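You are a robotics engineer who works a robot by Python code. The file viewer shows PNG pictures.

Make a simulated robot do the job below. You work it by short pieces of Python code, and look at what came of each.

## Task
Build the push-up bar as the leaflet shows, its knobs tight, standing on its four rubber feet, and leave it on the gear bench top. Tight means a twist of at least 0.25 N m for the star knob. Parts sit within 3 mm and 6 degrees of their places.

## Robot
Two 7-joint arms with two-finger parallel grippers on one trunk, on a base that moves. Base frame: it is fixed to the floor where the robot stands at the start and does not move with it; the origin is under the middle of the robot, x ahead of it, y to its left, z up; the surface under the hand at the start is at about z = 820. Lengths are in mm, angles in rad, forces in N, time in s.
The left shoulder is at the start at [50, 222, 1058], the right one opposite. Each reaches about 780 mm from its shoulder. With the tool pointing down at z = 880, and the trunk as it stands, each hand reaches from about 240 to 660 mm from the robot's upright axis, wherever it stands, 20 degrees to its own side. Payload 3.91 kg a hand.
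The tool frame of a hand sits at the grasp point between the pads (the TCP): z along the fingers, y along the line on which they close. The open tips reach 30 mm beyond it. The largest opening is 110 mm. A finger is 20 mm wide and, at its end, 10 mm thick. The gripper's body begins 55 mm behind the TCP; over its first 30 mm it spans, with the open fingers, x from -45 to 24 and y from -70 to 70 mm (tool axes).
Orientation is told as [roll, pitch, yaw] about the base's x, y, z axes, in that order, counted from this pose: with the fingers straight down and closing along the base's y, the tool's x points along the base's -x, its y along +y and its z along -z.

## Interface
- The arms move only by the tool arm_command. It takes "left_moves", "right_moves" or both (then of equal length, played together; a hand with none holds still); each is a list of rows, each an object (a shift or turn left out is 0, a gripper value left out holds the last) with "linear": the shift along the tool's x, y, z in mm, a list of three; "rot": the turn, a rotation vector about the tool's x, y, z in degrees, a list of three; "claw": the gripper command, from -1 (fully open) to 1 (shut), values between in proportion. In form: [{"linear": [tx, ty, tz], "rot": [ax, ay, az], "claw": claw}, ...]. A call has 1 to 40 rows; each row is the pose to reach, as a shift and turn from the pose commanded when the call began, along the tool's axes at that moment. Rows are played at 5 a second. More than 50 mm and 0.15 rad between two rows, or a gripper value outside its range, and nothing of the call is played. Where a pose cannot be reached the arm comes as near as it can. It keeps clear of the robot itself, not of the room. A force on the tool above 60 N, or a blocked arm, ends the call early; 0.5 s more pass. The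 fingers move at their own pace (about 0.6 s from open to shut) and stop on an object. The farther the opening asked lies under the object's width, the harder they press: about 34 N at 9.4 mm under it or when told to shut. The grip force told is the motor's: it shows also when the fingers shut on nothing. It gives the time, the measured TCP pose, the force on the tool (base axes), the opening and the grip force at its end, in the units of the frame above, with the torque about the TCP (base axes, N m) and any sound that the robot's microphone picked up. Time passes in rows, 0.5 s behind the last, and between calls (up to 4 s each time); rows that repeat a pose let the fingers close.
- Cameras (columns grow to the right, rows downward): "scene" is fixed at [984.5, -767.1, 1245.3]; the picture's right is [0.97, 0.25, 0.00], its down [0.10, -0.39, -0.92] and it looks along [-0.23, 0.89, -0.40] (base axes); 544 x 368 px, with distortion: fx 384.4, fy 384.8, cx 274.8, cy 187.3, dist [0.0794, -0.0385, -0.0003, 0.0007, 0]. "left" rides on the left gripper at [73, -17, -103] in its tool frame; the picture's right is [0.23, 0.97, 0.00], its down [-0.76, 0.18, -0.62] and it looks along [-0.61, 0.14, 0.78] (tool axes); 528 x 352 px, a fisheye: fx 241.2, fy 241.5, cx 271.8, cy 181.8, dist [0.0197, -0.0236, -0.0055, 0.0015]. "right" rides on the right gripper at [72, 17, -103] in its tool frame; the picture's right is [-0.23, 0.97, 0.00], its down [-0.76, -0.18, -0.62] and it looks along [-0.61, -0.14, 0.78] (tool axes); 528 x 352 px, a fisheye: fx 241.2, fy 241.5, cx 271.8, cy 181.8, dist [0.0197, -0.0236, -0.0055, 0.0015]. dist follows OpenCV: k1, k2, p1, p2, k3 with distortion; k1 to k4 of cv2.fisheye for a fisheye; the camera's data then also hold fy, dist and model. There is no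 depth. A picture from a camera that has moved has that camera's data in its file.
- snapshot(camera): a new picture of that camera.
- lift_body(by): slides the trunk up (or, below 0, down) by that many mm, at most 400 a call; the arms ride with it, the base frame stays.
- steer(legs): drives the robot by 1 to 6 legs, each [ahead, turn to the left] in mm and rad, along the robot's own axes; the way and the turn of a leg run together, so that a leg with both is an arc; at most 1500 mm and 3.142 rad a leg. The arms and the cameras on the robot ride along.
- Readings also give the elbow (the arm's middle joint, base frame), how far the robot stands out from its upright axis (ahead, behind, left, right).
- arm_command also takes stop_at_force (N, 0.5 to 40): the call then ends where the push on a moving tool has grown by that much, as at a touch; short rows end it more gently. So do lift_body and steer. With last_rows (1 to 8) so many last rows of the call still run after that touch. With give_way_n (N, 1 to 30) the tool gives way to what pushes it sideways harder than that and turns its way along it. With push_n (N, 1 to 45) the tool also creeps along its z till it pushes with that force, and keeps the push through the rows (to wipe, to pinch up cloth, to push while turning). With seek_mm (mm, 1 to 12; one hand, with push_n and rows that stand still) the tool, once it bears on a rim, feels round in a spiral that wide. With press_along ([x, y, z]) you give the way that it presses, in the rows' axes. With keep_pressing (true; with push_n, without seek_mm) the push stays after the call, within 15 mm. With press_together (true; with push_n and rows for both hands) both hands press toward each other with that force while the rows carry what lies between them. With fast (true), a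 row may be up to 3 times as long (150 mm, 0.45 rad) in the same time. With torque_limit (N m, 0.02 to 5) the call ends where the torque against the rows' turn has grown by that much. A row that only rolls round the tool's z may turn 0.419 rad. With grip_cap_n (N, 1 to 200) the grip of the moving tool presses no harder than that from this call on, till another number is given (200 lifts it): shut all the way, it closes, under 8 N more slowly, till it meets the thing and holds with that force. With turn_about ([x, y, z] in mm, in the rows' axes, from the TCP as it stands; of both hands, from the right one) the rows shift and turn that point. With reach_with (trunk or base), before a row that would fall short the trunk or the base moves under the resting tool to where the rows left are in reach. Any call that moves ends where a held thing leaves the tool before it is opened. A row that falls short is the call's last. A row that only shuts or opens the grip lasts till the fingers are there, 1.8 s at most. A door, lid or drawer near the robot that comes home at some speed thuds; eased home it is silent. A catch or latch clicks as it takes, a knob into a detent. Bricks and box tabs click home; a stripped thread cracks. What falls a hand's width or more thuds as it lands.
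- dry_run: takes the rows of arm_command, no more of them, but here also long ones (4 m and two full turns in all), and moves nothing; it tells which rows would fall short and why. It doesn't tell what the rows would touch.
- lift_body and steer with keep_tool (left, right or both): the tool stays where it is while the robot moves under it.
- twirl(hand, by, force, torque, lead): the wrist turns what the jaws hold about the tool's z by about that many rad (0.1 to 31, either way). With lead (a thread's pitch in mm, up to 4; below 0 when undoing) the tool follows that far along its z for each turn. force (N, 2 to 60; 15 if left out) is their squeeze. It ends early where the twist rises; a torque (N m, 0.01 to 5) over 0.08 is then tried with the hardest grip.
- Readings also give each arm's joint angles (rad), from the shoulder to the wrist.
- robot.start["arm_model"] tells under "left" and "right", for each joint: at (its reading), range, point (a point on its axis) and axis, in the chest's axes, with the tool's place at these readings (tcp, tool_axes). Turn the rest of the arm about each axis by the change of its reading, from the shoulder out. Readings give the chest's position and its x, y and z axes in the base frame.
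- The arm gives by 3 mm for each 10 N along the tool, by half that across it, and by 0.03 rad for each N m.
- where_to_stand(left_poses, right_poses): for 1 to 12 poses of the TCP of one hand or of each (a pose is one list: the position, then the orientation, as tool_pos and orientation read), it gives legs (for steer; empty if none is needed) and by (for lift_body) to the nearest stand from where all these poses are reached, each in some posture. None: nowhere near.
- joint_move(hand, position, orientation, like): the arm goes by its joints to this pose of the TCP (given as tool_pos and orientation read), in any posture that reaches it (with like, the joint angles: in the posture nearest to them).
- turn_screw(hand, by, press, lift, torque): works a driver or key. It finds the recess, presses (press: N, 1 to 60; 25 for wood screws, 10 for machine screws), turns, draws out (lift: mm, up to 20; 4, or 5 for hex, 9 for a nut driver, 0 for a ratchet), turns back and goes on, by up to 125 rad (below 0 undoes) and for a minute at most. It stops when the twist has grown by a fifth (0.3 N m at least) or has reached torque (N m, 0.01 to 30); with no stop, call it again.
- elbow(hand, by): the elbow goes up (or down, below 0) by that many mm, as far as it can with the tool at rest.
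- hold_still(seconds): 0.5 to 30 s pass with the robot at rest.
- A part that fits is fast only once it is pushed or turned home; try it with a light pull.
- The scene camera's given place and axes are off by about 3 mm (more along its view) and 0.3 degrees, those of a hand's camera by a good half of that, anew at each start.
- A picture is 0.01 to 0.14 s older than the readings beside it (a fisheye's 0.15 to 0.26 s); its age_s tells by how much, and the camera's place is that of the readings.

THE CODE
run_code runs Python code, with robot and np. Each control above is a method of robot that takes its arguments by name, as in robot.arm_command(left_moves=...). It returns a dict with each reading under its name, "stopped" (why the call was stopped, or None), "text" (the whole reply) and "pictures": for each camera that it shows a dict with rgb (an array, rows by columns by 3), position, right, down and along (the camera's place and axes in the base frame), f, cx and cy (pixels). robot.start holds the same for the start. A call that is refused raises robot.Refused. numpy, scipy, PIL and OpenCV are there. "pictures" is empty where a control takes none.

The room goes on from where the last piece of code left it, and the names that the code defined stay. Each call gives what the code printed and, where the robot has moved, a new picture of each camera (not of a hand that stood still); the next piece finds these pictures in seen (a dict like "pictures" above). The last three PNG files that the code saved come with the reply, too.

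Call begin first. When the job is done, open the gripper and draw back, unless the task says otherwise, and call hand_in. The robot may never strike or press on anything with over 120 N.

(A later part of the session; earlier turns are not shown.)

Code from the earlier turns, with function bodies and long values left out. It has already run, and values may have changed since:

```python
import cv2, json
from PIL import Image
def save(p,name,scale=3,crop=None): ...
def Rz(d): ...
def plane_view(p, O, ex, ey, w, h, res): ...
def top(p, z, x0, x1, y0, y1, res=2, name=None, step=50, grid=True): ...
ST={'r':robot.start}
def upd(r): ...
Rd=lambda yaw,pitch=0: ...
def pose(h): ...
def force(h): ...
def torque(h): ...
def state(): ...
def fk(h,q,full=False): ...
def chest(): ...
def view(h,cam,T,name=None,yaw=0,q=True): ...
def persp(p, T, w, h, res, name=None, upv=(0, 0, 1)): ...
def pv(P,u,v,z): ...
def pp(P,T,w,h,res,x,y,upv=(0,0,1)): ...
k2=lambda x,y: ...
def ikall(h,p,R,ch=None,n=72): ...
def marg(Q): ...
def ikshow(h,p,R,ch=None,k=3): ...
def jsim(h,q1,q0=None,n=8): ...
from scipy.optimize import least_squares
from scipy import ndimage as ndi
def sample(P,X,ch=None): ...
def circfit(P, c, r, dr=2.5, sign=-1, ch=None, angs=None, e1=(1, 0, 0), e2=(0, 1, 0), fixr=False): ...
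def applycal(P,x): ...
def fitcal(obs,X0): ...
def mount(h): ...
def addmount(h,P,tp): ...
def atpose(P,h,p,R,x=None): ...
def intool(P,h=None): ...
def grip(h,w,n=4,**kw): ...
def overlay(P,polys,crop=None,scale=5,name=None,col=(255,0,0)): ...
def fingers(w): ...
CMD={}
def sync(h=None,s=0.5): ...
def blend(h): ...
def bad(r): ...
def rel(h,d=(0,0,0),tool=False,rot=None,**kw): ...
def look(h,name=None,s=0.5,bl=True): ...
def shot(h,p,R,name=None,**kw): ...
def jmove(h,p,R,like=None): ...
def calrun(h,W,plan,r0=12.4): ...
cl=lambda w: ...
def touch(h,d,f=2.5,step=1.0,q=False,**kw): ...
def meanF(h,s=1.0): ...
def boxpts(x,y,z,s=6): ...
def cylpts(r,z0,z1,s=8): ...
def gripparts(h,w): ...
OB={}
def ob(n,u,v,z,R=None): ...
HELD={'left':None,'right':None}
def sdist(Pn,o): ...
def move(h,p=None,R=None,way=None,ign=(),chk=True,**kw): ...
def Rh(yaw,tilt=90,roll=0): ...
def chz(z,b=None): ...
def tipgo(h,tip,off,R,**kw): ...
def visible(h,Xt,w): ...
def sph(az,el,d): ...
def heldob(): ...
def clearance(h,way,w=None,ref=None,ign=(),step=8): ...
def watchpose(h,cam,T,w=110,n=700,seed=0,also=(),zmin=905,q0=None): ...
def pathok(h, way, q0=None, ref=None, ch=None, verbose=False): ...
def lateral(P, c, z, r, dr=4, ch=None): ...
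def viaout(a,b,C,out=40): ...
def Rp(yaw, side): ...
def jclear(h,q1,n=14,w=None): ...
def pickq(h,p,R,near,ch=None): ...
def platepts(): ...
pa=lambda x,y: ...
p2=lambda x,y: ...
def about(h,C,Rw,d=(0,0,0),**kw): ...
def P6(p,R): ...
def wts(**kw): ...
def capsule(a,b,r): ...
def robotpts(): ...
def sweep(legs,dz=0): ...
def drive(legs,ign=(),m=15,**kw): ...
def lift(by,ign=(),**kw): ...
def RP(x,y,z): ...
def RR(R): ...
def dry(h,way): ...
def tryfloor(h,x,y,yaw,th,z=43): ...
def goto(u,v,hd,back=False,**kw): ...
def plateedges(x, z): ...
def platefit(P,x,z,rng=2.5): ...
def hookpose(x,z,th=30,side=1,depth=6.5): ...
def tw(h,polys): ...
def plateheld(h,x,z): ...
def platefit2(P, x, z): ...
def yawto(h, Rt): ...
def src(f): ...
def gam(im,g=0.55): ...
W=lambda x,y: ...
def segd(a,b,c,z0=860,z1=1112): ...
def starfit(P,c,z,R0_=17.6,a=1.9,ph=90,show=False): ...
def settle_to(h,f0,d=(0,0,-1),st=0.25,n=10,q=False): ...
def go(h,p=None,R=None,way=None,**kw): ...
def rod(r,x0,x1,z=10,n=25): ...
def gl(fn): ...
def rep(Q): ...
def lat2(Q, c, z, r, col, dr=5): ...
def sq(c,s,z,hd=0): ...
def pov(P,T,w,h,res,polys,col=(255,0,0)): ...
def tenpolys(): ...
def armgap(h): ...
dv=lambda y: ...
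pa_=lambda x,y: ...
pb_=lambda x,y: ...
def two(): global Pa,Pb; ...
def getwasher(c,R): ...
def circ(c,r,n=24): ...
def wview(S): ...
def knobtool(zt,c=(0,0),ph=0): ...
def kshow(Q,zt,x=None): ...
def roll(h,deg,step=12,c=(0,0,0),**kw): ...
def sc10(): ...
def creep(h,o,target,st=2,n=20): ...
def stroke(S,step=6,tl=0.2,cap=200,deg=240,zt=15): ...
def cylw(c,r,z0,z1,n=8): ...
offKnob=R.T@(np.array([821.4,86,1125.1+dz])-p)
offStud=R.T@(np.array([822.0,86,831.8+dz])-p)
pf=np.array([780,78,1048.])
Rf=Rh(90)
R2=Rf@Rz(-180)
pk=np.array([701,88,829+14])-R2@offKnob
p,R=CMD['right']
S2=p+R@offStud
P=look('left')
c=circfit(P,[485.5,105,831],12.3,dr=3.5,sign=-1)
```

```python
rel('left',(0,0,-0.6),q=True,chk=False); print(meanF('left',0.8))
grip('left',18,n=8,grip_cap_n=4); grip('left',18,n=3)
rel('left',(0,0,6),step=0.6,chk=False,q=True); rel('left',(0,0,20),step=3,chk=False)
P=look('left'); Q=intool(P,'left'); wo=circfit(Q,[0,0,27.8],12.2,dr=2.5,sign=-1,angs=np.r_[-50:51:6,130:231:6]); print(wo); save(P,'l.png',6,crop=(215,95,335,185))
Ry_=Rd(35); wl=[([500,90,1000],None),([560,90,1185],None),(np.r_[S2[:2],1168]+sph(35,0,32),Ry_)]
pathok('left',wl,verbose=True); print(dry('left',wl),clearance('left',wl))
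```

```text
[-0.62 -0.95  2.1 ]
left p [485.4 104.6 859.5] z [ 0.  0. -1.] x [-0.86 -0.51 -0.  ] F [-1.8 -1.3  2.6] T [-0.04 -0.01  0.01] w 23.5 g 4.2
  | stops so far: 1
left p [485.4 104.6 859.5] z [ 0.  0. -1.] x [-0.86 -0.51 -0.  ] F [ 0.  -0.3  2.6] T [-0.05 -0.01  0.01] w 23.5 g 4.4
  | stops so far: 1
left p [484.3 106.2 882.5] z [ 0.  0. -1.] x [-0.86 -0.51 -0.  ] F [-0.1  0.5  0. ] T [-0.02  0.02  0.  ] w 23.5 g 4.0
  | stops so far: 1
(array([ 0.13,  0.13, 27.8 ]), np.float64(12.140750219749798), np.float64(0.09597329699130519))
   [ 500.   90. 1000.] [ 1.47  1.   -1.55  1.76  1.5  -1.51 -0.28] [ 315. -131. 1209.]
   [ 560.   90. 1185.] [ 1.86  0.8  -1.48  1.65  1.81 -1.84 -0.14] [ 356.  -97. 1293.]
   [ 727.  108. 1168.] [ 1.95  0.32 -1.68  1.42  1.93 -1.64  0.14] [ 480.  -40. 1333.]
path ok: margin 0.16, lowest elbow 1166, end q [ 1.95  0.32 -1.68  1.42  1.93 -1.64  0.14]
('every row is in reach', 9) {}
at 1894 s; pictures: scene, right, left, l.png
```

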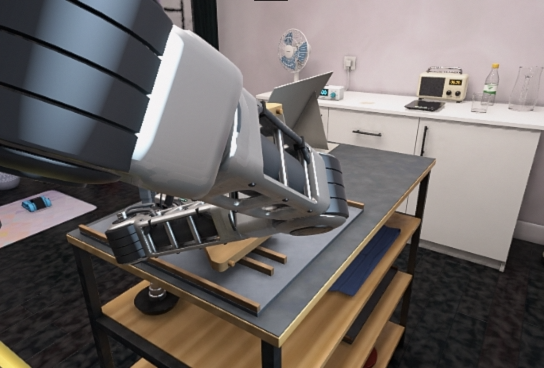

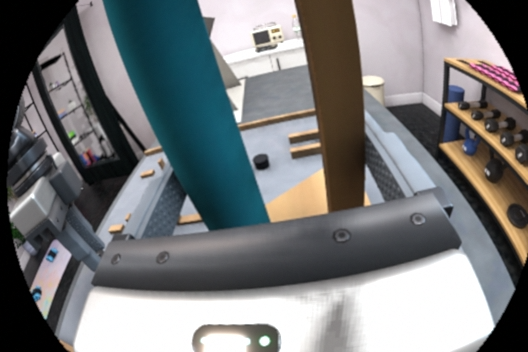

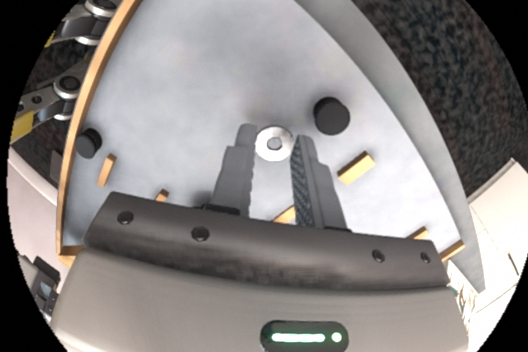

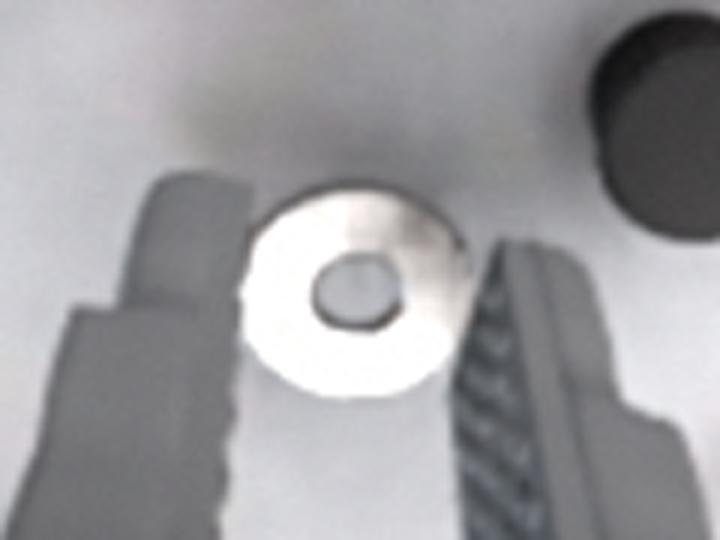

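```python
wl[-1]=(np.r_[S2[:2],1172]+sph(100,0,32),Rd(100))
go('left',way=wl,step=16,astep=0.08,q=True); Pa=look('left')
go('left',np.r_[S2[:2],1166]+sph(35,0,32),Ry_,step=8,astep=0.06,q=True); Pb=look('left'); print(ST['r']['left_grip_width'])
Image.fromarray(np.hstack([top(Q,S2[2],S2[0]-20,S2[0]+20,S2[1]-20,S2[1]+20,res=13,step=5) for Q in (Pa,Pb)])).save('a.png'); print(Pa['position'],Pb['position'],force('right'))
```

```text
23.5
[ 724.91   53.07 1273.36] [ 678.45   51.64 1267.31] [ 0.13 -0.38 -2.6 ]
at 1910 s; pictures: scene, left, a.png
```

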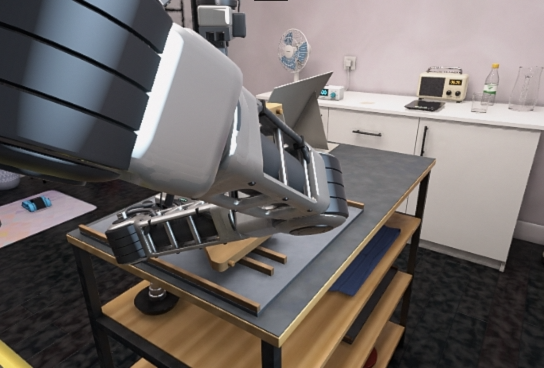

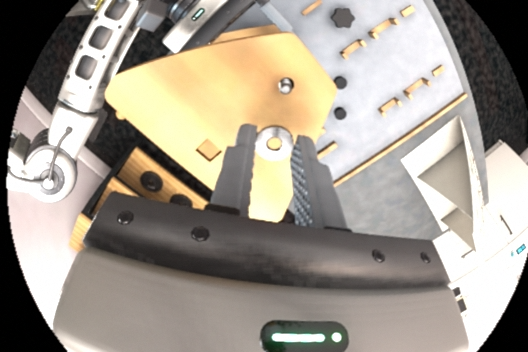

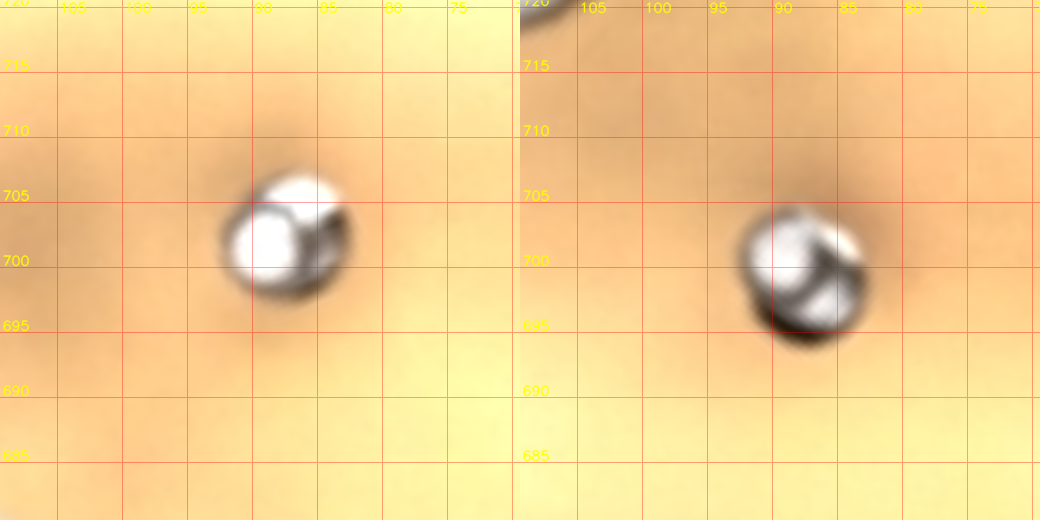

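```python
S2=np.array([701.2,89.1,1123.2]); offW=np.array([0.15,0.15,29.8])
go('left',S2+[0,0,2.7]-Ry_@offW,Ry_,step=4,q=True,chk=False)
def wview(S):
    P=look('left',bl=False); Q=intool(P,'left'); p,R=pose('left'); zt=(p[2]+CMD['left'][0][2])/2-S[2]
    im=plane_view(Q,[offW[0],offW[1],zt],[0,1,0],[-1,0,0],34,34,22).copy()
    cv2.circle(im,(374,374),int(3.6*22),(255,0,0),1,cv2.LINE_AA); cv2.drawMarker(im,(374,374),(255,0,0)); Image.fromarray(im).save('a.png')
    print('tool z of tip %.1f'%zt,'stud in tool by readings',(R.T@(S-p)).round(1),p,CMD['left'][0]); return Q
Q=wview(S2)
```

```text
tool z of tip 32.0 stud in tool by readings [-0.5 -2.  31.4] [ 699.74   90.55 1154.6 ] [ 701.41   89.06 1155.7 ]
at 1915 s; pictures: scene, left, a.png
```

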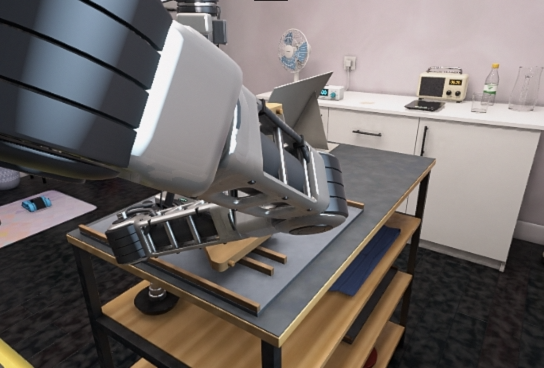

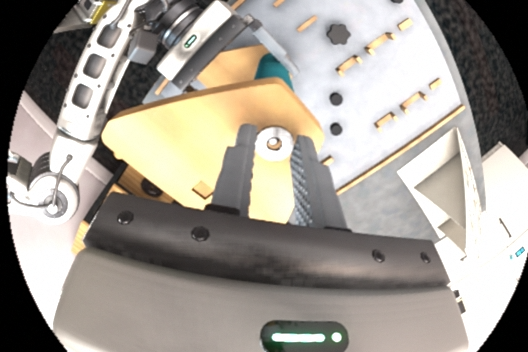

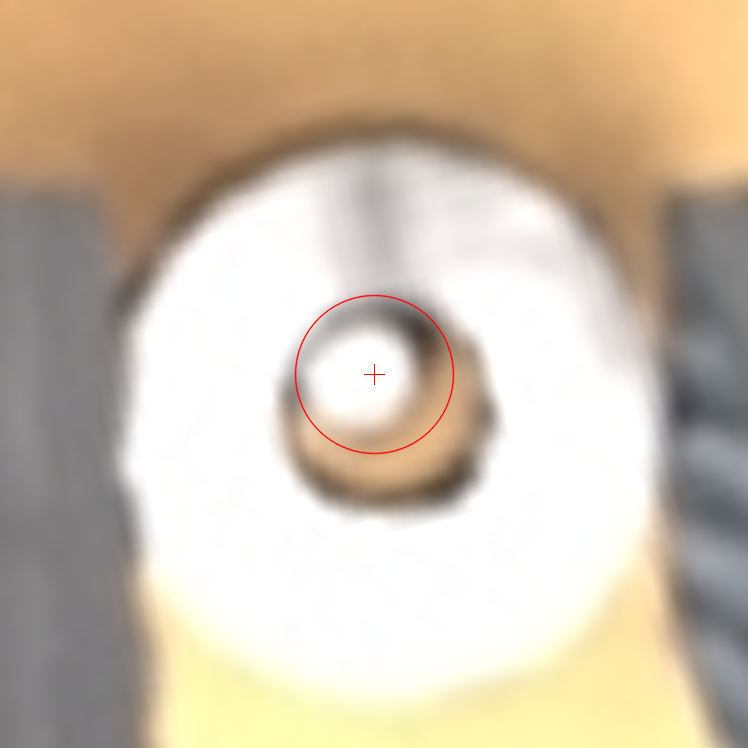

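```python
touch('left',Ry_@np.array([0,-0.5,0])+[0,0,-7],f=1.8,step=0.5)
Q=wview(S2)
```

```text
touch: no contact cmd [ 701.7   88.7 1148.7]
left p [ 701.5   89.8 1146.6] z [-0. -0. -1.] x [-0.82 -0.57  0.  ] F [-0.2 -0.6 -0.2] T [ 0.01 -0.03 -0.02] w 23.5 g 3.3
  | stops so far: 1
tool z of tip 24.5 stud in tool by readings [ 0.6 -0.3 23.4] [ 701.49   89.77 1146.6 ] [ 701.7    88.65 1148.7 ]
at 1922 s; pictures: scene, right, left, a.png
```

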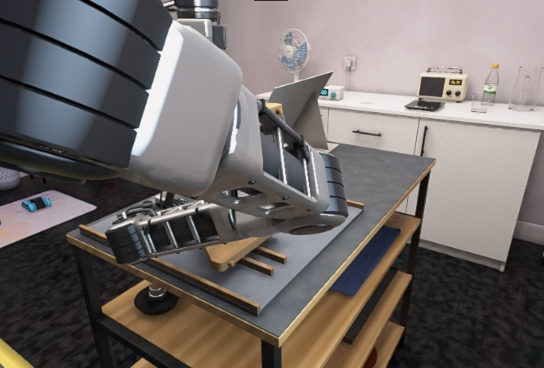

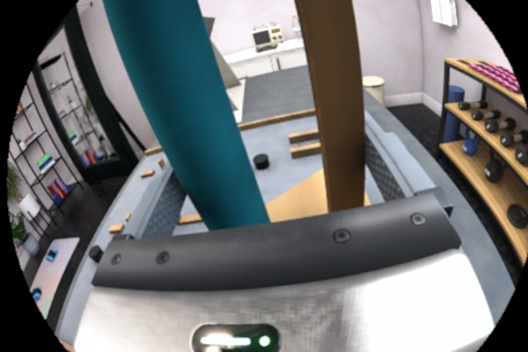

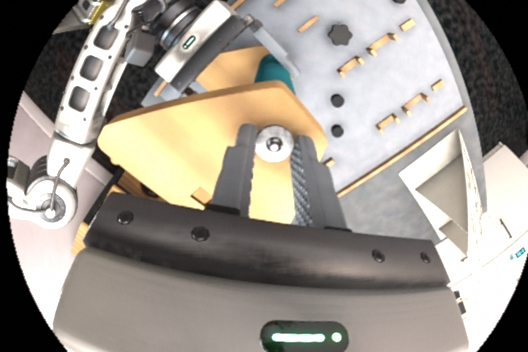

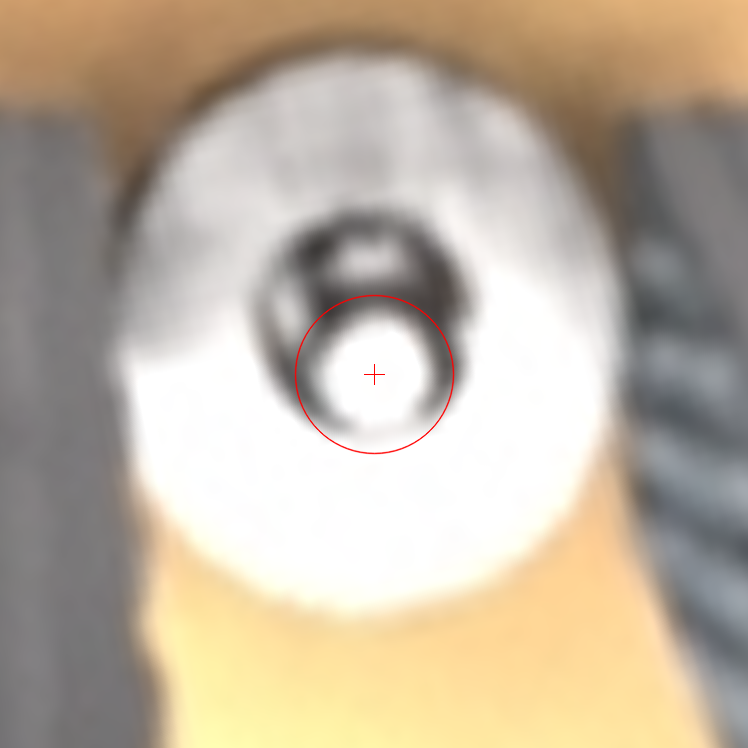

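```python
touch('left',(0,0,-7),f=1.8,step=0.5)
grip('left',36,n=6)
rel('left',(0,0,25),step=5,q=True,chk=False)
P=shot('left',np.r_[S2[:2],1172]+sph(35,0,20),Ry_,claw=cl(50),extra=3); top(P,1114,675,727,63,115,res=12,step=5,name='a.png')
print(circfit(P,[S2[0],S2[1],1114],12,dr=2.5,sign=1,ch=(1,0,-1)))
Rk=Rd(87)
wl=[([570,100,1175],Rd(70)),([560,130,1000],Rk),([583,140,935],Rk)]
go('left',way=wl,q=True,claw=cl(47),step=28)
P=look('left'); k,_=starfit(P,(585,119.5),852.5,ph=87); print(k,P['position']); top(P,852.5,550,620,85,155,res=9,name='t.png',step=10)
```

```text
touch: STOP stopped in row 14 (left hand): the force on the tool changed by as much as was asked; the  cmd [ 701.7   88.7 1141. ]
left p [ 702.1   88.7 1141. ] z [-0. -0. -1.] x [-0.82 -0.57  0.  ] F [-0.4 -0.8 -0.2] T [ 0.02 -0.   -0.02] w 23.1 g 3.2
  | stops so far: 1
left p [ 702.2   88.7 1141.1] z [-0. -0. -1.] x [-0.82 -0.57  0.  ] F [-0.1  0.1  0.9] T [-0.01  0.04 -0.01] w 36.1 g 0.6
  | stops so far: 1
(array([ 700.94,   88.77, 1114.  ]), np.float64(12.238608512251554), np.float64(0.1003245142429039))
[585.01 120.49  17.98   1.8   85.48] [ 597.21   66.93 1036.42]
at 1939 s; pictures: scene, right, left, a.png, t.png
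```

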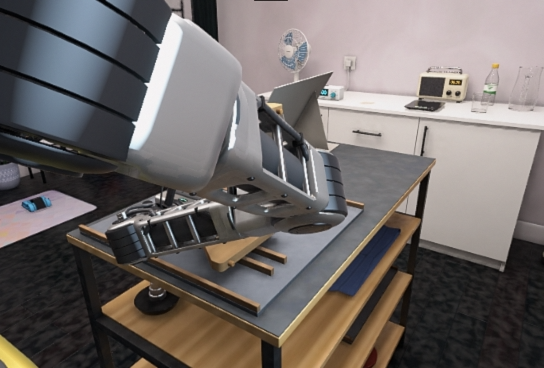

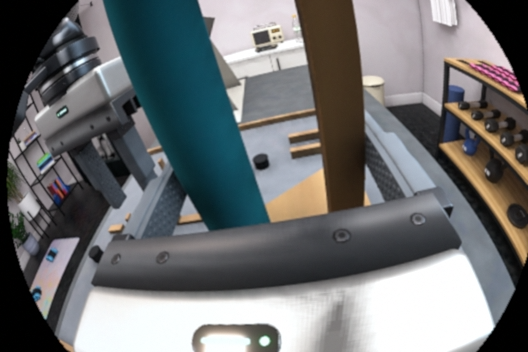

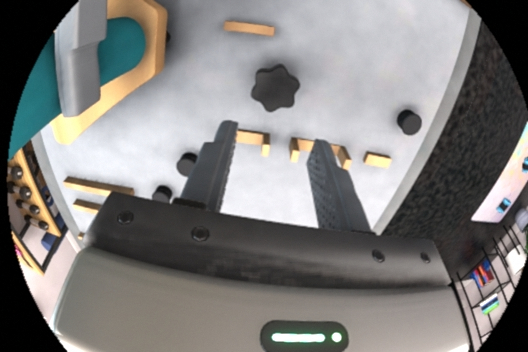

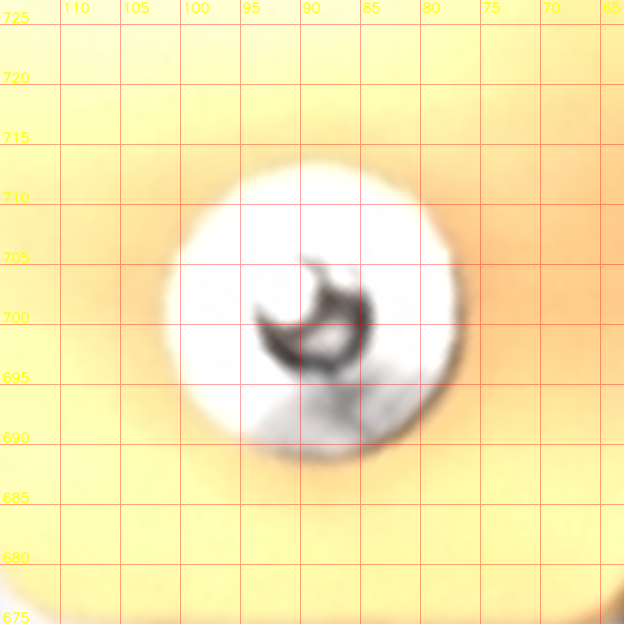

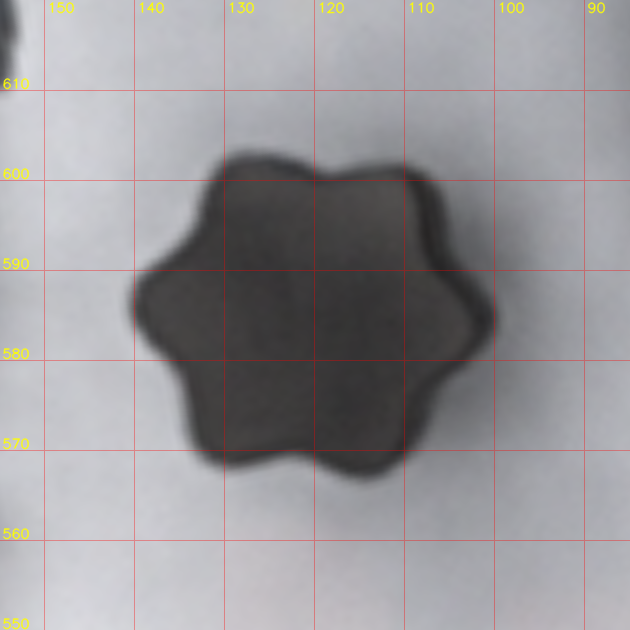

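```python
Rk=Rd(-34.5)
wl=[([545,130,960],Rd(85)),([545,130,960],Rd(25)),([545,130,960],Rk),([585,121,920],Rk),([585,121,888],Rk)]
print(clearance('left',wl+[([585,121,869],Rk)],ign=('knob2',)))
go('left',way=wl,q=True,step=15,astep=0.15,ign=('knob2',))
zt=pose('left')[0][2]-852.5; Q,x=knobtool(zt); kshow(Q,zt,x); print(pose('left')[0])
```

```text
{'finger:mat': 10.5}
knob in tool [ 0.92  0.21 19.    1.65 -2.75] 0.59
[583.15 121.69 888.7 ]
at 1948 s; pictures: scene, left, a.png
```

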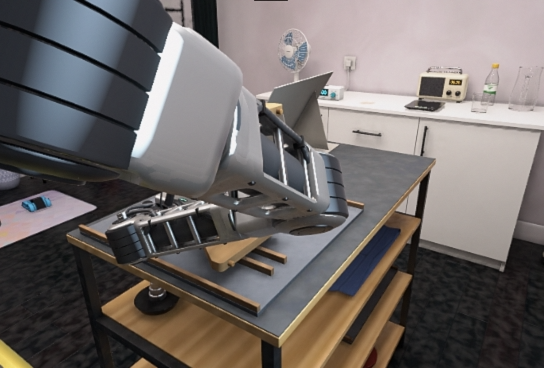

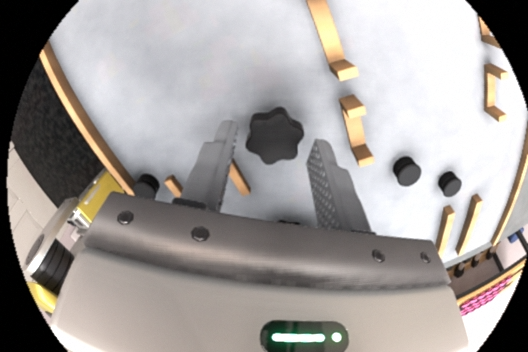

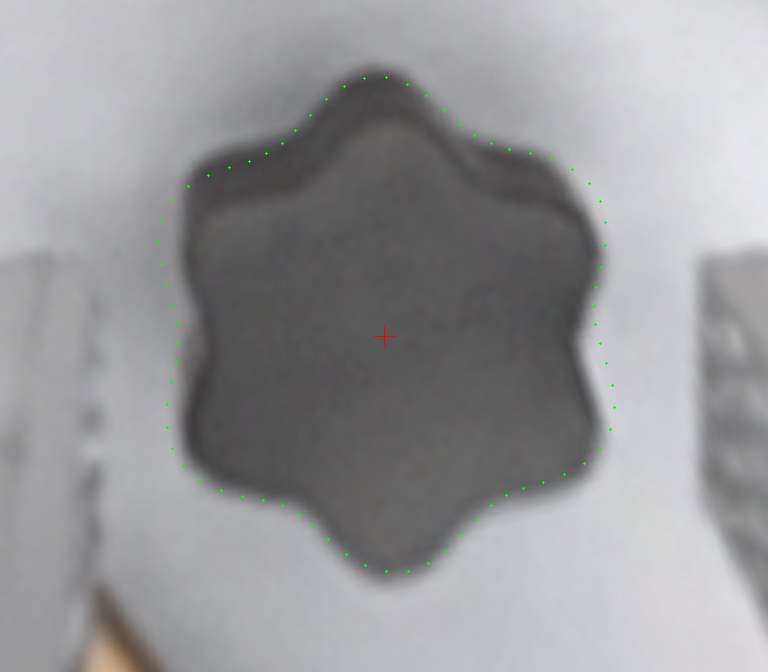

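```python
def starfit(P,c,z,R0_=17.46,a=1.93,ph=0):
    x=np.array([c[0],c[1],R0_,ph],float); an=np.radians(np.arange(56,290,3.)); D=np.c_[np.cos(an),np.sin(an),0*an]
    for it in range(3):
        r0=x[2]+a*np.cos(6*(an-np.radians(x[3]))); ts=np.arange(-2.5,2.5,0.05)
        pts=np.array([x[0],x[1],z])+(r0[:,None]+ts[None])[...,None]*D[:,None]
        g=sample(P,pts); gr=np.gradient(ndi.gaussian_filter1d(g,4,axis=1),axis=1); obs=pts[np.arange(len(an)),gr.argmax(1)][:,:2]
        def res(y):
            q=obs-y[:2]; return np.hypot(*q.T)-y[2]-a*np.cos(6*(np.arctan2(q[:,1],q[:,0])-np.radians(y[3])))
        f=least_squares(res,x,loss='cauchy',f_scale=0.3); x=f.x
    return np.r_[x[:3],a,x[3]].round(2),round(float(np.median(abs(f.fun))),2)
x,res=starfit(Q,(0,0),zt); print(x,res)
tg=pose('left')[0]+Rk@np.array([x[0],x[1],0]); tg[2]=868; print(tg)
touch('left',tg-CMD['left'][0],f=2.5,step=1.5)
Q,x=knobtool(pose('left')[0][2]-852.5)
grip('left',15,n=8,grip_cap_n=20); zk=pose('left')[0][2]-852.5; print('top at tool z',zk,CMD['left'][0])
rel('left',(-10,0,40),step=6,chk=False); OB.pop('knob2')
Q,x=knobtool(zk); kshow(Q,zk,x)
```

```text
[-0.83  0.64 17.74  1.93  0.09] 0.1
[584.2  121.74 868.  ]
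touch: no contact cmd [584.2 121.7 868. ]
left p [584.5 122.6 866.9] z [-0. -0. -1.] x [-0.82  0.56  0.  ] F [-0.1  0.3 -0.4] T [0.   0.02 0.02] w 46.1 g 0.1
  | stops so far: 1
knob in tool [ 0.   -1.06 17.57  1.93  0.23] 0.15
left p [584.5 122.7 866.8] z [-0. -0. -1.] x [-0.82  0.56  0.  ] F [ 0.7  0.5 -0.3] T [-0.01 -0.    0.01] w 35.0 g 18.7
  | stops so far: 1
top at tool z 14.299999999999955 [584.2  121.74 868.  ]
left p [573.2 122.6 907.7] z [-0. -0. -1.] x [-0.82  0.56  0.  ] F [-0.7 -0.4  0.2] T [-0.02  0.    0.02] w 35.0 g 19.4
  | stops so far: 1
knob in tool [ 0.32  0.1  17.76  1.93 -0.16] 0.2
at 1959 s; pictures: scene, left, a.png
```

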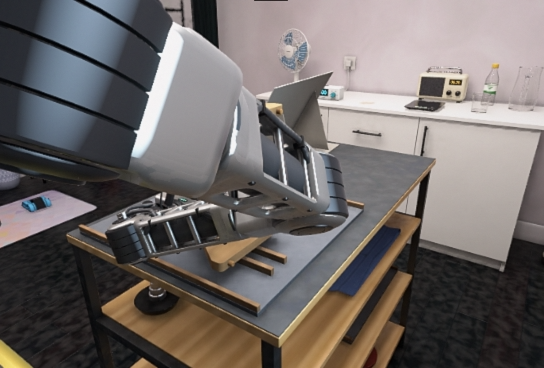

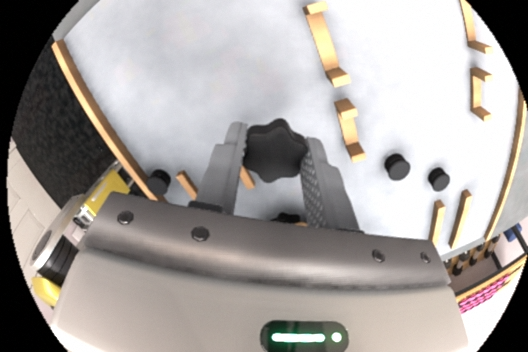

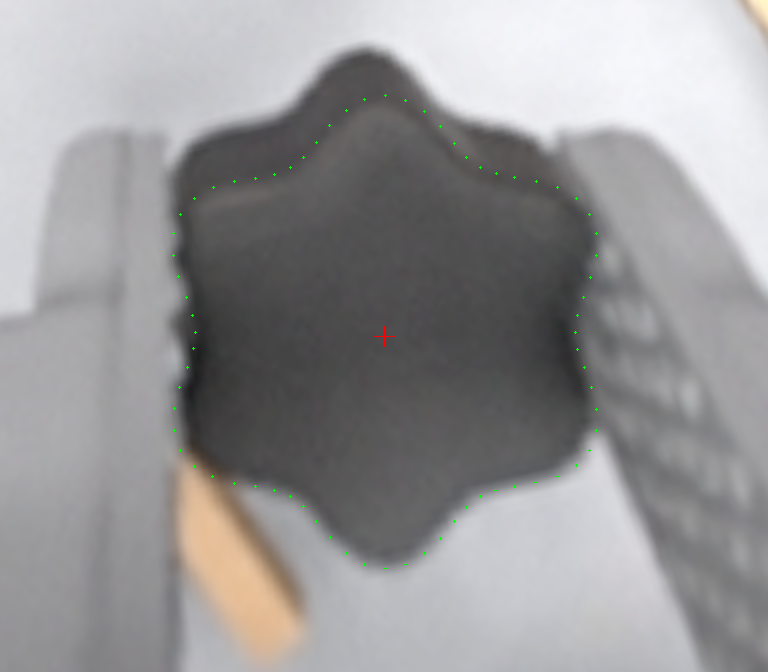

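```python
offK=np.array([0.1,0.1,37.8]); Rs_=Rd(150); S2=np.array([701.0,89.0,1123.0]); pk=S2+[0,0,8]-Rs_@offK
wl=[([535,130,960],None),([540,120,1080],Rd(40)),([580,100,1200],Rd(110)),(pk+[0,0,25],Rs_),(pk,Rs_)]
pathok('left',wl,verbose=True)
go('left',way=wl[:2],q=True,step=25); go('left',way=wl[2:4],q=True,step=25); go('left',way=wl[4:],q=True,step=6); state()
P=look('left',bl=False); top(P,1114,670,735,56,121,res=11,step=5,name='a.png'); print(pose('left')[0],CMD['left'][0])
print(circfit(P,[701,89,1114],12.1,dr=3,sign=1,ch=(1,0,-1),angs=np.arange(-85,40,5),fixr=True))
```

```text
[535. 130. 960.] [ 1.56  0.79 -1.82  1.55  1.57 -1.32 -1.41] [ 356.  -85. 1221.]
   [ 540.  120. 1080.] [ 1.85  0.82 -1.82  1.63  1.76 -1.51 -0.09] [ 351.  -98. 1283.]
   [ 580.  100. 1200.] [ 2.06  0.71 -1.73  1.58  1.94 -1.73  1.22] [ 375.  -96. 1337.]
   [ 701.   89. 1194.] [ 2.12  0.39 -1.82  1.52  2.08 -1.58  2.11] [ 458.  -66. 1372.]
   [ 701.   89. 1169.] [ 2.08  0.41 -1.84  1.56  2.04 -1.53  2.13] [ 454.  -61. 1361.]
path ok: margin 0.28, lowest elbow 1197, end q [ 2.08  0.41 -1.84  1.56  2.04 -1.53  2.13]
base [ 776.67 -359.85   89.99] out [509.0, 293.0, 389.0, 293.0] trunk [-471.0, 11.0] chest [ 775.24 -359.7  1229.9 ]
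left [1.972, 0.424, -1.695, 1.564, 1.934, -1.621, 2.173] elbow [ 447.97  -52.09 1336.2 ]
right [1.031, 0.037, -2.032, 1.634, -0.511, -1.827, -1.178] elbow [ 990.26  -58.7  1067.6 ]
[ 701.03   88.66 1168.7 ] [ 700.96   89.14 1168.8 ]
(array([ 701.5 ,   88.98, 1114.  ]), 12.1, np.float64(0.09733252596166686))
at 1971 s; pictures: scene, right, left, a.png
```

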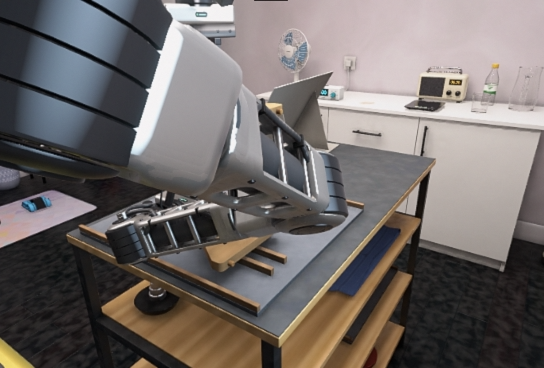

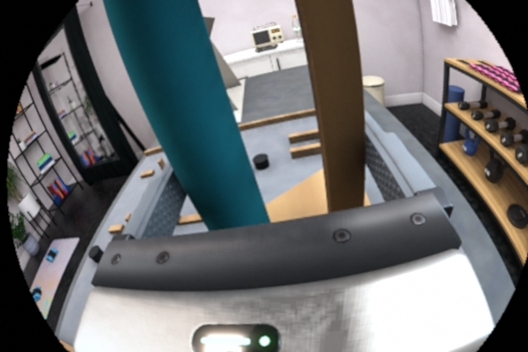

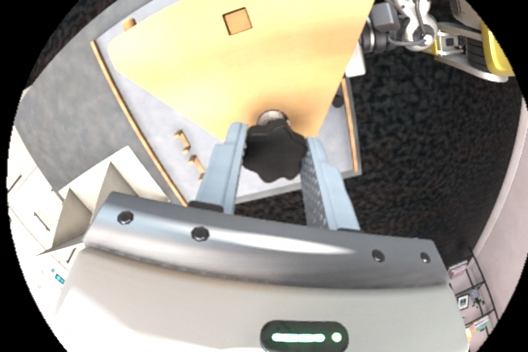

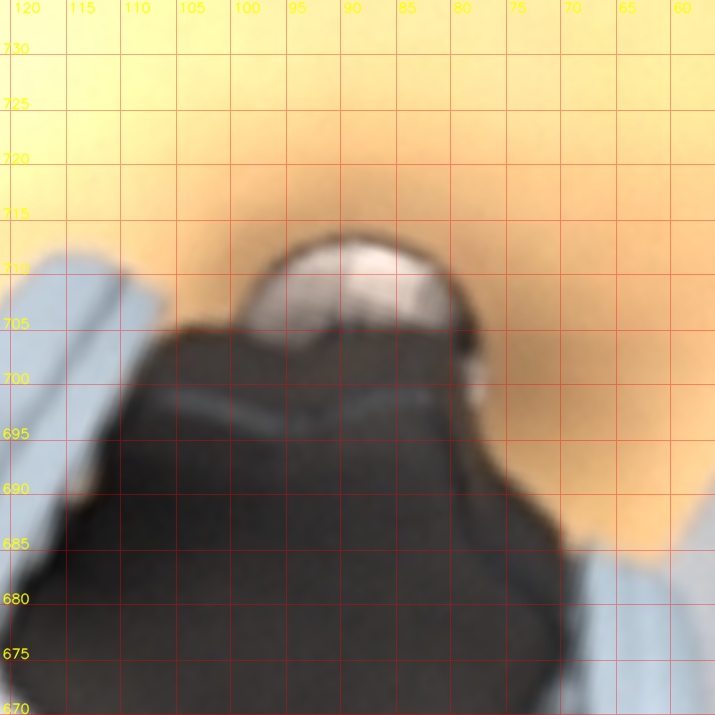

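```python
touch('left',(0.1,0.2,-16),f=3,step=0.5)
z=pose('left')[0][2]
if z<1158:
    for i in range(2):
        r=roll('left',120,push_n=5,torque_limit=0.2); print('right',force('right'),torque('right'))
        if r.get('stopped'): break
    for i in range(7):
        rel('left',(0,0,0.7),q=True,chk=False); f=meanF('left',1); print(f,pose('left')[0],'right',force('right'))
        if f[2]<-2: break
```

```text
touch: STOP stopped in row 26 (left hand): the force on the tool changed by as much as was asked; the  cmd [ 701.    89.3 1158.4]
left p [ 701.6   89.5 1158.4] z [-0. -0. -1.] x [ 0.87 -0.5  -0.  ] F [ 0.5 -0.5  0.2] T [-0.02 -0.07 -0.03] w 35.0 g 18.5
  | stops so far: 1
at 1980 s; pictures: scene, right, left
```

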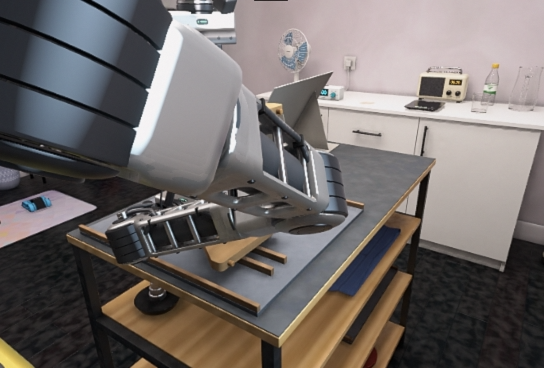

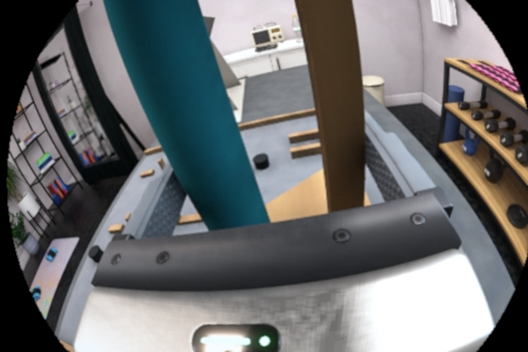

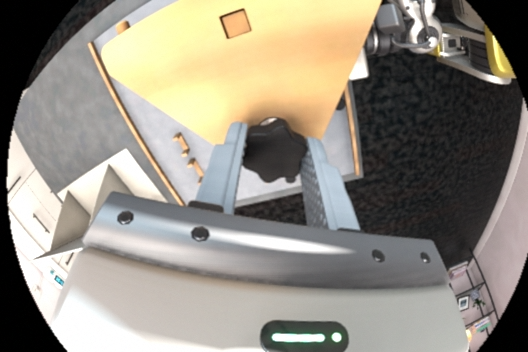

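```python
settle_to('left',2.5,st=0.35,n=8); print(pose('left')[0])
for d in ((2,0,0),(-4,0,0),(2,0,0),(0,2,0),(0,-4,0),(0,2,0)):
    rel('left',d,step=0.5,q=True,chk=False); print(d,meanF('left',1),pose('left')[0],'right',force('right'))
```

```text
[ 701.    89.3 1158.4] [ 0.2 -0.6 -0.3] [-0.05 -0.04 -0.03]
   [ 701.    89.3 1158. ] [ 0.6 -0.2 -0.7] [-0.03 -0.06  0.02]
   [ 701.    89.3 1157.7] [ 0.1 -1.5  0.5] [-0.02 -0.05  0.01]
   [ 701.    89.3 1157.3] [ 0.1 -2.   0. ] [-0.05 -0.05  0.02]
   [ 701.    89.3 1157. ] [ 1.1 -1.6 -0.9] [-0.04 -0.07 -0.01]
   [ 701.    89.3 1156.6] [ 0.1 -1.3  0.2] [-0.02 -0.08  0.02]
   [ 701.    89.3 1156.3] [ 0.1 -1.3  2.4] [-0.07 -0.05 -0.04]
   [ 701.    89.3 1155.9] [ 1.2 -1.1  2.2] [-0.08 -0.04  0.  ]
[ 701.49   89.46 1158.3 ]
(2, 0, 0) [-0.08 -1.3   4.5 ] [ 702.89   89.09 1158.2 ] right [ 0.35  0.22 -1.1 ]
(-4, 0, 0) [ 2.23 -1.24  3.9 ] [ 699.86   88.37 1158.5 ] right [-3.01  0.76 -0.3 ]
(2, 0, 0) [ 0.98 -0.4   2.2 ] [ 701.75   89.33 1157.5 ] right [-1.83 -0.21 -1.8 ]
(0, 2, 0) [ 1.63 -1.34  4.1 ] [ 701.87   89.59 1158.1 ] right [-1.18  1.28  0.2 ]
(0, -4, 0) [1.69 1.53 3.8 ] [ 700.85   87.65 1156.8 ] right [-1.02 -1.94  0.5 ]
(0, 2, 0) [ 1.27 -0.94  4.8 ] [ 700.59   88.09 1158.6 ] right [-2.4  -0.72 -0.9 ]
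at 2006 s; pictures: scene, right
```

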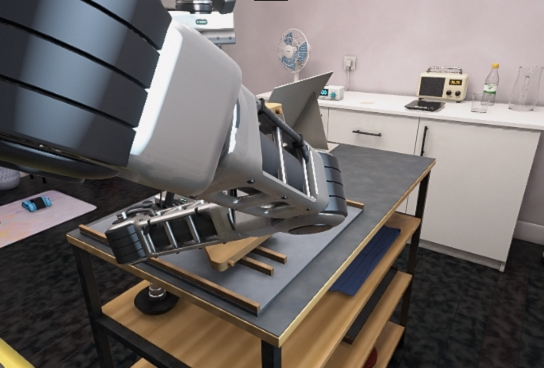

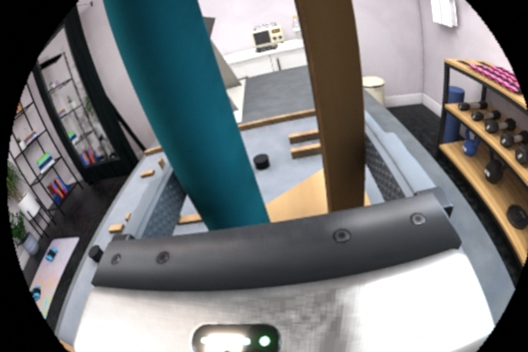

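```python
move('left',[701.5,88.6,1156.5],Rs_,q=True,chk=False)
for i in range(2):
    r=roll('left',120,push_n=5,torque_limit=0.2); print('right',force('right'),torque('right'))
    if r.get('stopped'): break
for i in range(8):
    rel('left',(0,0,0.7),q=True,chk=False); f=meanF('left',1); print(f,pose('left')[0],'right',force('right'))
    if f[2]<-2: break
```

```text
left p [ 700.9   88.1 1158.3] z [-0. -0. -1.] x [-0.86 -0.51  0.  ] F [-0.7  0.2  3.8] T [-0.06  0.08  0.04] w 35.0 g 19.0
  | stops so far: 1
q [1.791, 0.429, -1.48, 1.574, 1.775, -1.754, 0.134]
right [ 1.58  0.02 -0.5 ] [ 0.01  0.11 -0.07]
left p [ 700.2   89.2 1158.4] z [-0.01  0.   -1.  ] x [0. 1. 0.] F [0.4 0.6 5.6] T [-0.17  0.03  0.05] w 35.0 g 19.0
  | stops so far: 1
q [1.676, 0.412, -1.326, 1.576, 1.67, -1.861, -1.953]
right [-0.43 -0.89 -0.6 ] [ 0.02 -0.02 -0.03]
[-0.1   0.92  2.9 ] [ 701.77   87.44 1156.8 ] right [-0.62 -1.27 -0.9 ]
[-0.39  0.82  3.4 ] [ 701.77   87.44 1156.8 ] right [-0.43 -0.89 -0.9 ]
[-0.27  1.39 -0.1 ] [ 702.02   87.31 1156.8 ] right [-1.15 -1.88 -0.5 ]
[ 0.4   1.62 -0.2 ] [ 702.02   87.31 1156.8 ] right [ 0.68 -1.67 -1.2 ]
[ 0.91  0.74 -3.4 ] [ 702.05   87.53 1156.9 ] right [-0.56 -0.83  0.2 ]
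at 2022 s; pictures: scene, right, left
```

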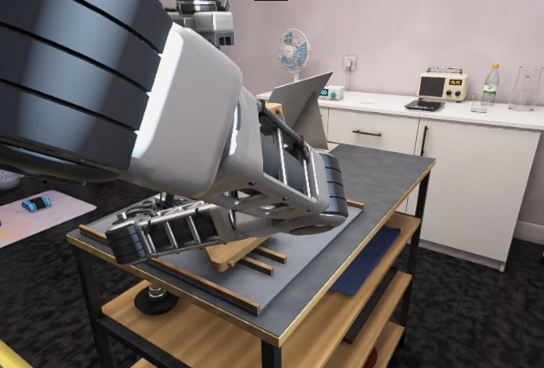

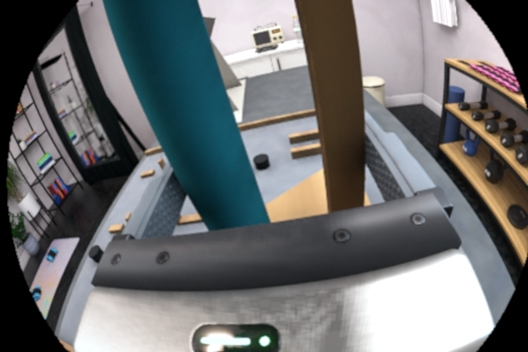

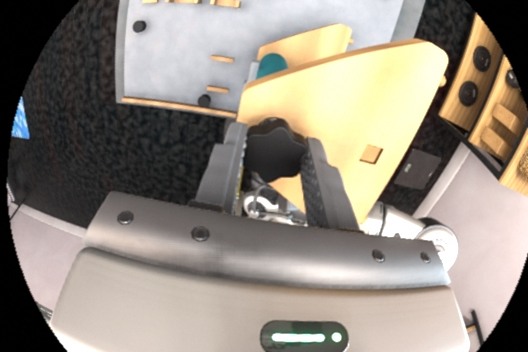

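```python
rel('left',(0,0,-1.2),q=True,chk=False)
def stroke(S,z,step=8,tl=0.22,cap=200,deg=240,zt=14.3):
    robot_=grip('left',48,n=4) if False else upd(robot.arm_command(left_moves=[{'claw':cl(48)}]*4))
    r=upd(robot.arm_command(left_moves=[{'rot':[0,0,-20.*(i+1)]} for i in range(int(deg/20))])); sync('left')
    R=CMD['left'][1]; yaw=np.degrees(np.arctan2(-R[1,0],-R[0,0]))
    move('left',[S[0],S[1],z],Rd(yaw),q=True,chk=False)
    P=look('left',bl=False); Q=intool(P,'left'); x,res=starfit(Q,(0,0),zt,ph=0); p=pose('left')[0]
    print('yaw %.1f'%yaw,'knob in tool',x,res,'axis',(p+CMD['left'][1]@np.array([x[0],x[1],zt])).round(1))
    dph=(x[4]+30)%60-30
    if abs(dph)>2 or np.hypot(x[0],x[1])>1.5: move('left',CMD['left'][0]+CMD['left'][1]@np.array([0.6*x[0],0.6*x[1],0]),CMD['left'][1]@Rz(dph),q=True,chk=False)
    upd(robot.arm_command(left_moves=[{'claw':cl(15)}]*6,grip_cap_n=cap))
    r=roll('left',deg,step=step,push_n=2,torque_limit=tl); print('  right',force('right'),torque('right'))
    return r
Sx=np.array([701.3,88.6])
for i in range(4):
    r=stroke(Sx,1157-0.83*i,cap=22)
    if r.get('stopped'): break
```

```text
yaw 149.9 knob in tool [ 2.96 -0.54 17.5   1.93 -0.3 ] 0.13 axis [ 702.5   89.6 1142.6]
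left p [ 701.3   89.7 1155.1] z [-0.01 -0.   -1.  ] x [-0.  1. -0.] F [-0.7  0.1  1.7] T [-0.04  0.07 -0.03] w 35.0 g 20.0
  | stops so far: 1
q [1.677, 0.408, -1.333, 1.573, 1.672, -1.857, -1.948]
  right [ 0.51  0.07 -0.1 ] [-0.04  0.04 -0.02]
yaw 150.4 knob in tool [ 0.35  0.06 17.41  1.93  0.33] 0.16 axis [ 702.2   89.3 1143.5]
left p [ 702.1   88.5 1156.4] z [-0.01 -0.   -1.  ] x [-0.  1. -0.] F [-3.3  0.8  2.3] T [-0.16  0.27  0.04] w 34.9 g 19.5
  | stops so far: 1
q [1.658, 0.401, -1.307, 1.571, 1.656, -1.876, -1.944]
  right [ 2.67 -1.3  -1.  ] [ 0.14  0.13 -0.02]
yaw 150.1 knob in tool [ 0.93  0.11 17.5   1.93 -0.19] 0.1 axis [ 701.8   88.6 1140.3]
left p [ 702.    89.2 1154.6] z [-0. -0. -1.] x [-0.01  1.   -0.  ] F [ 0.4 -0.2  0.8] T [-0.17  0.15  0.01] w 35.1 g 19.5
  | stops so far: 1
q [1.674, 0.414, -1.335, 1.58, 1.67, -1.85, -1.939]
  right [-0.28 -0.41 -1.1 ] [ 0.03  0.04 -0.06]
yaw 150.6 knob in tool [-0.37 -0.42 17.47  1.93 -0.42] 0.1 axis [ 702.3   89.2 1141.2]
left p [ 703.1   87.4 1155.9] z [-0.01 -0.   -1.  ] x [-0.01  1.   -0.  ] F [-2.3  1.4  2.6] T [-0.09  0.31  0.05] w 34.8 g 19.6
  | stops so far: 1
q [1.655, 0.401, -1.306, 1.578, 1.649, -1.878, -1.937]
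  right [ 3.03 -2.34 -1.  ] [ 0.23  0.2  -0.01]
at 2086 s; pictures: scene, right
```

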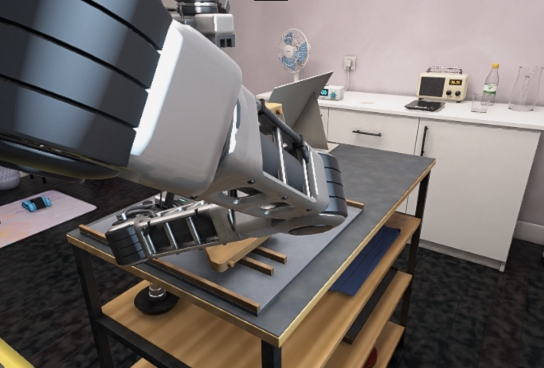

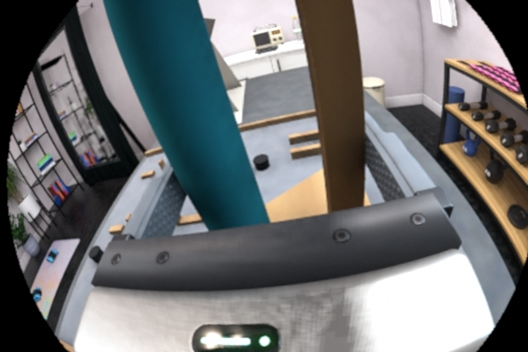

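```python
Sx=np.array([702.0,89.0])
for i in range(4,8):
    r=stroke(Sx,1157-0.83*i,cap=200,step=6,tl=0.25)
    if r.get('stopped'): break
```

```text
yaw 150.2 knob in tool [-0.08  0.53 17.78  1.93 -0.99] 0.15 axis [ 701.1   90.  1138.5]
left p [ 701.3   89.1 1150.8] z [-0.01  0.   -1.  ] x [-0.01  1.    0.  ] F [-0.8  0.6  2.4] T [0.04 0.33 0.13] w 34.5 g 33.9
  | stops so far: 1
q [1.676, 0.412, -1.339, 1.58, 1.669, -1.852, -1.939]
  right [-0.31 -0.95 -1.6 ] [ 0.03  0.02 -0.09]
yaw 150.4 knob in tool [-0.8  -0.33 17.6   1.93 -0.55] 0.16 axis [ 702.2   88.8 1139.2]
left p [ 702.2   86.9 1152.8] z [-0.01 -0.   -1.  ] x [-0.28 -0.96  0.  ] F [ 0.5 -0.5 -0.2] T [ 0.02 -0.   -0.14] w 34.8 g 34.2
STOPPED: stopped in row 15 (left hand): the torque grew by the amount asked; the commanded pose is now the measured one
  | stops so far: 1
  | stopped in row 15 (left hand): the torque grew by the amount asked; the commanded pose is now the measured one
q [1.796, 0.431, -1.503, 1.585, 1.78, -1.733, 0.895]
  right [1.36 0.05 0.4 ] [-0.02  0.02  0.14]
at 2118 s; pictures: scene, right, left
```

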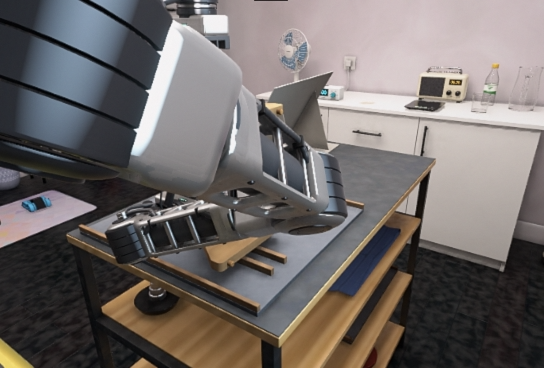

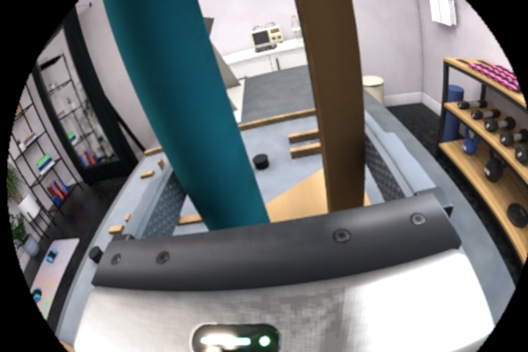

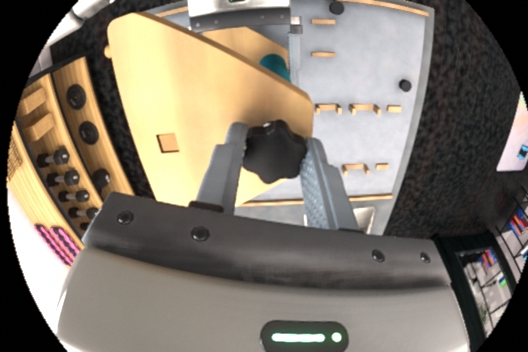

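```python
creep('left','right',0.5,st=2,n=2)
r=roll('left',100,step=2.5,torque_limit=0.38); print('right',torque('right'))
creep('left','right',0.48,st=1.5,n=10)
```

```text
yaw 72.5 twist 0.110 other 0.170 F [ 0.  -0.6 -0.3] w 34.8 105.4 []
  yaw 70.3 twist 0.110 other 0.150 F [ 1.  -0.4  0.4] w 34.8 105.4 []
left p [ 701.7   89.3 1152.6] z [-0.01 -0.   -1.  ] x [-0.91 -0.42  0.01] F [-0.4  0.4  2. ] T [-0.01  0.05 -0.03] w 34.9 g 33.8
STOPPED: stopped in row 20 (left hand): the torque grew by the amount asked; the commanded pose is now the measured one
  | stops so far: 1
  | stopped in row 20 (left hand): the torque grew by the amount asked; the commanded pose is now the measured one
q [1.749, 0.428, -1.443, 1.585, 1.737, -1.775, 0.049]
right [-0.01  0.07  0.04]
  yaw 23.9 twist 0.290 other 0.230 F [ 1.1 -0.4  0. ] w 34.9 105.4 []
  yaw 22.9 twist 0.520 other 0.430 F [ 0.8  0.2 -0.4] w 34.9 105.4 []
at 2132 s; pictures: scene, right, left
```

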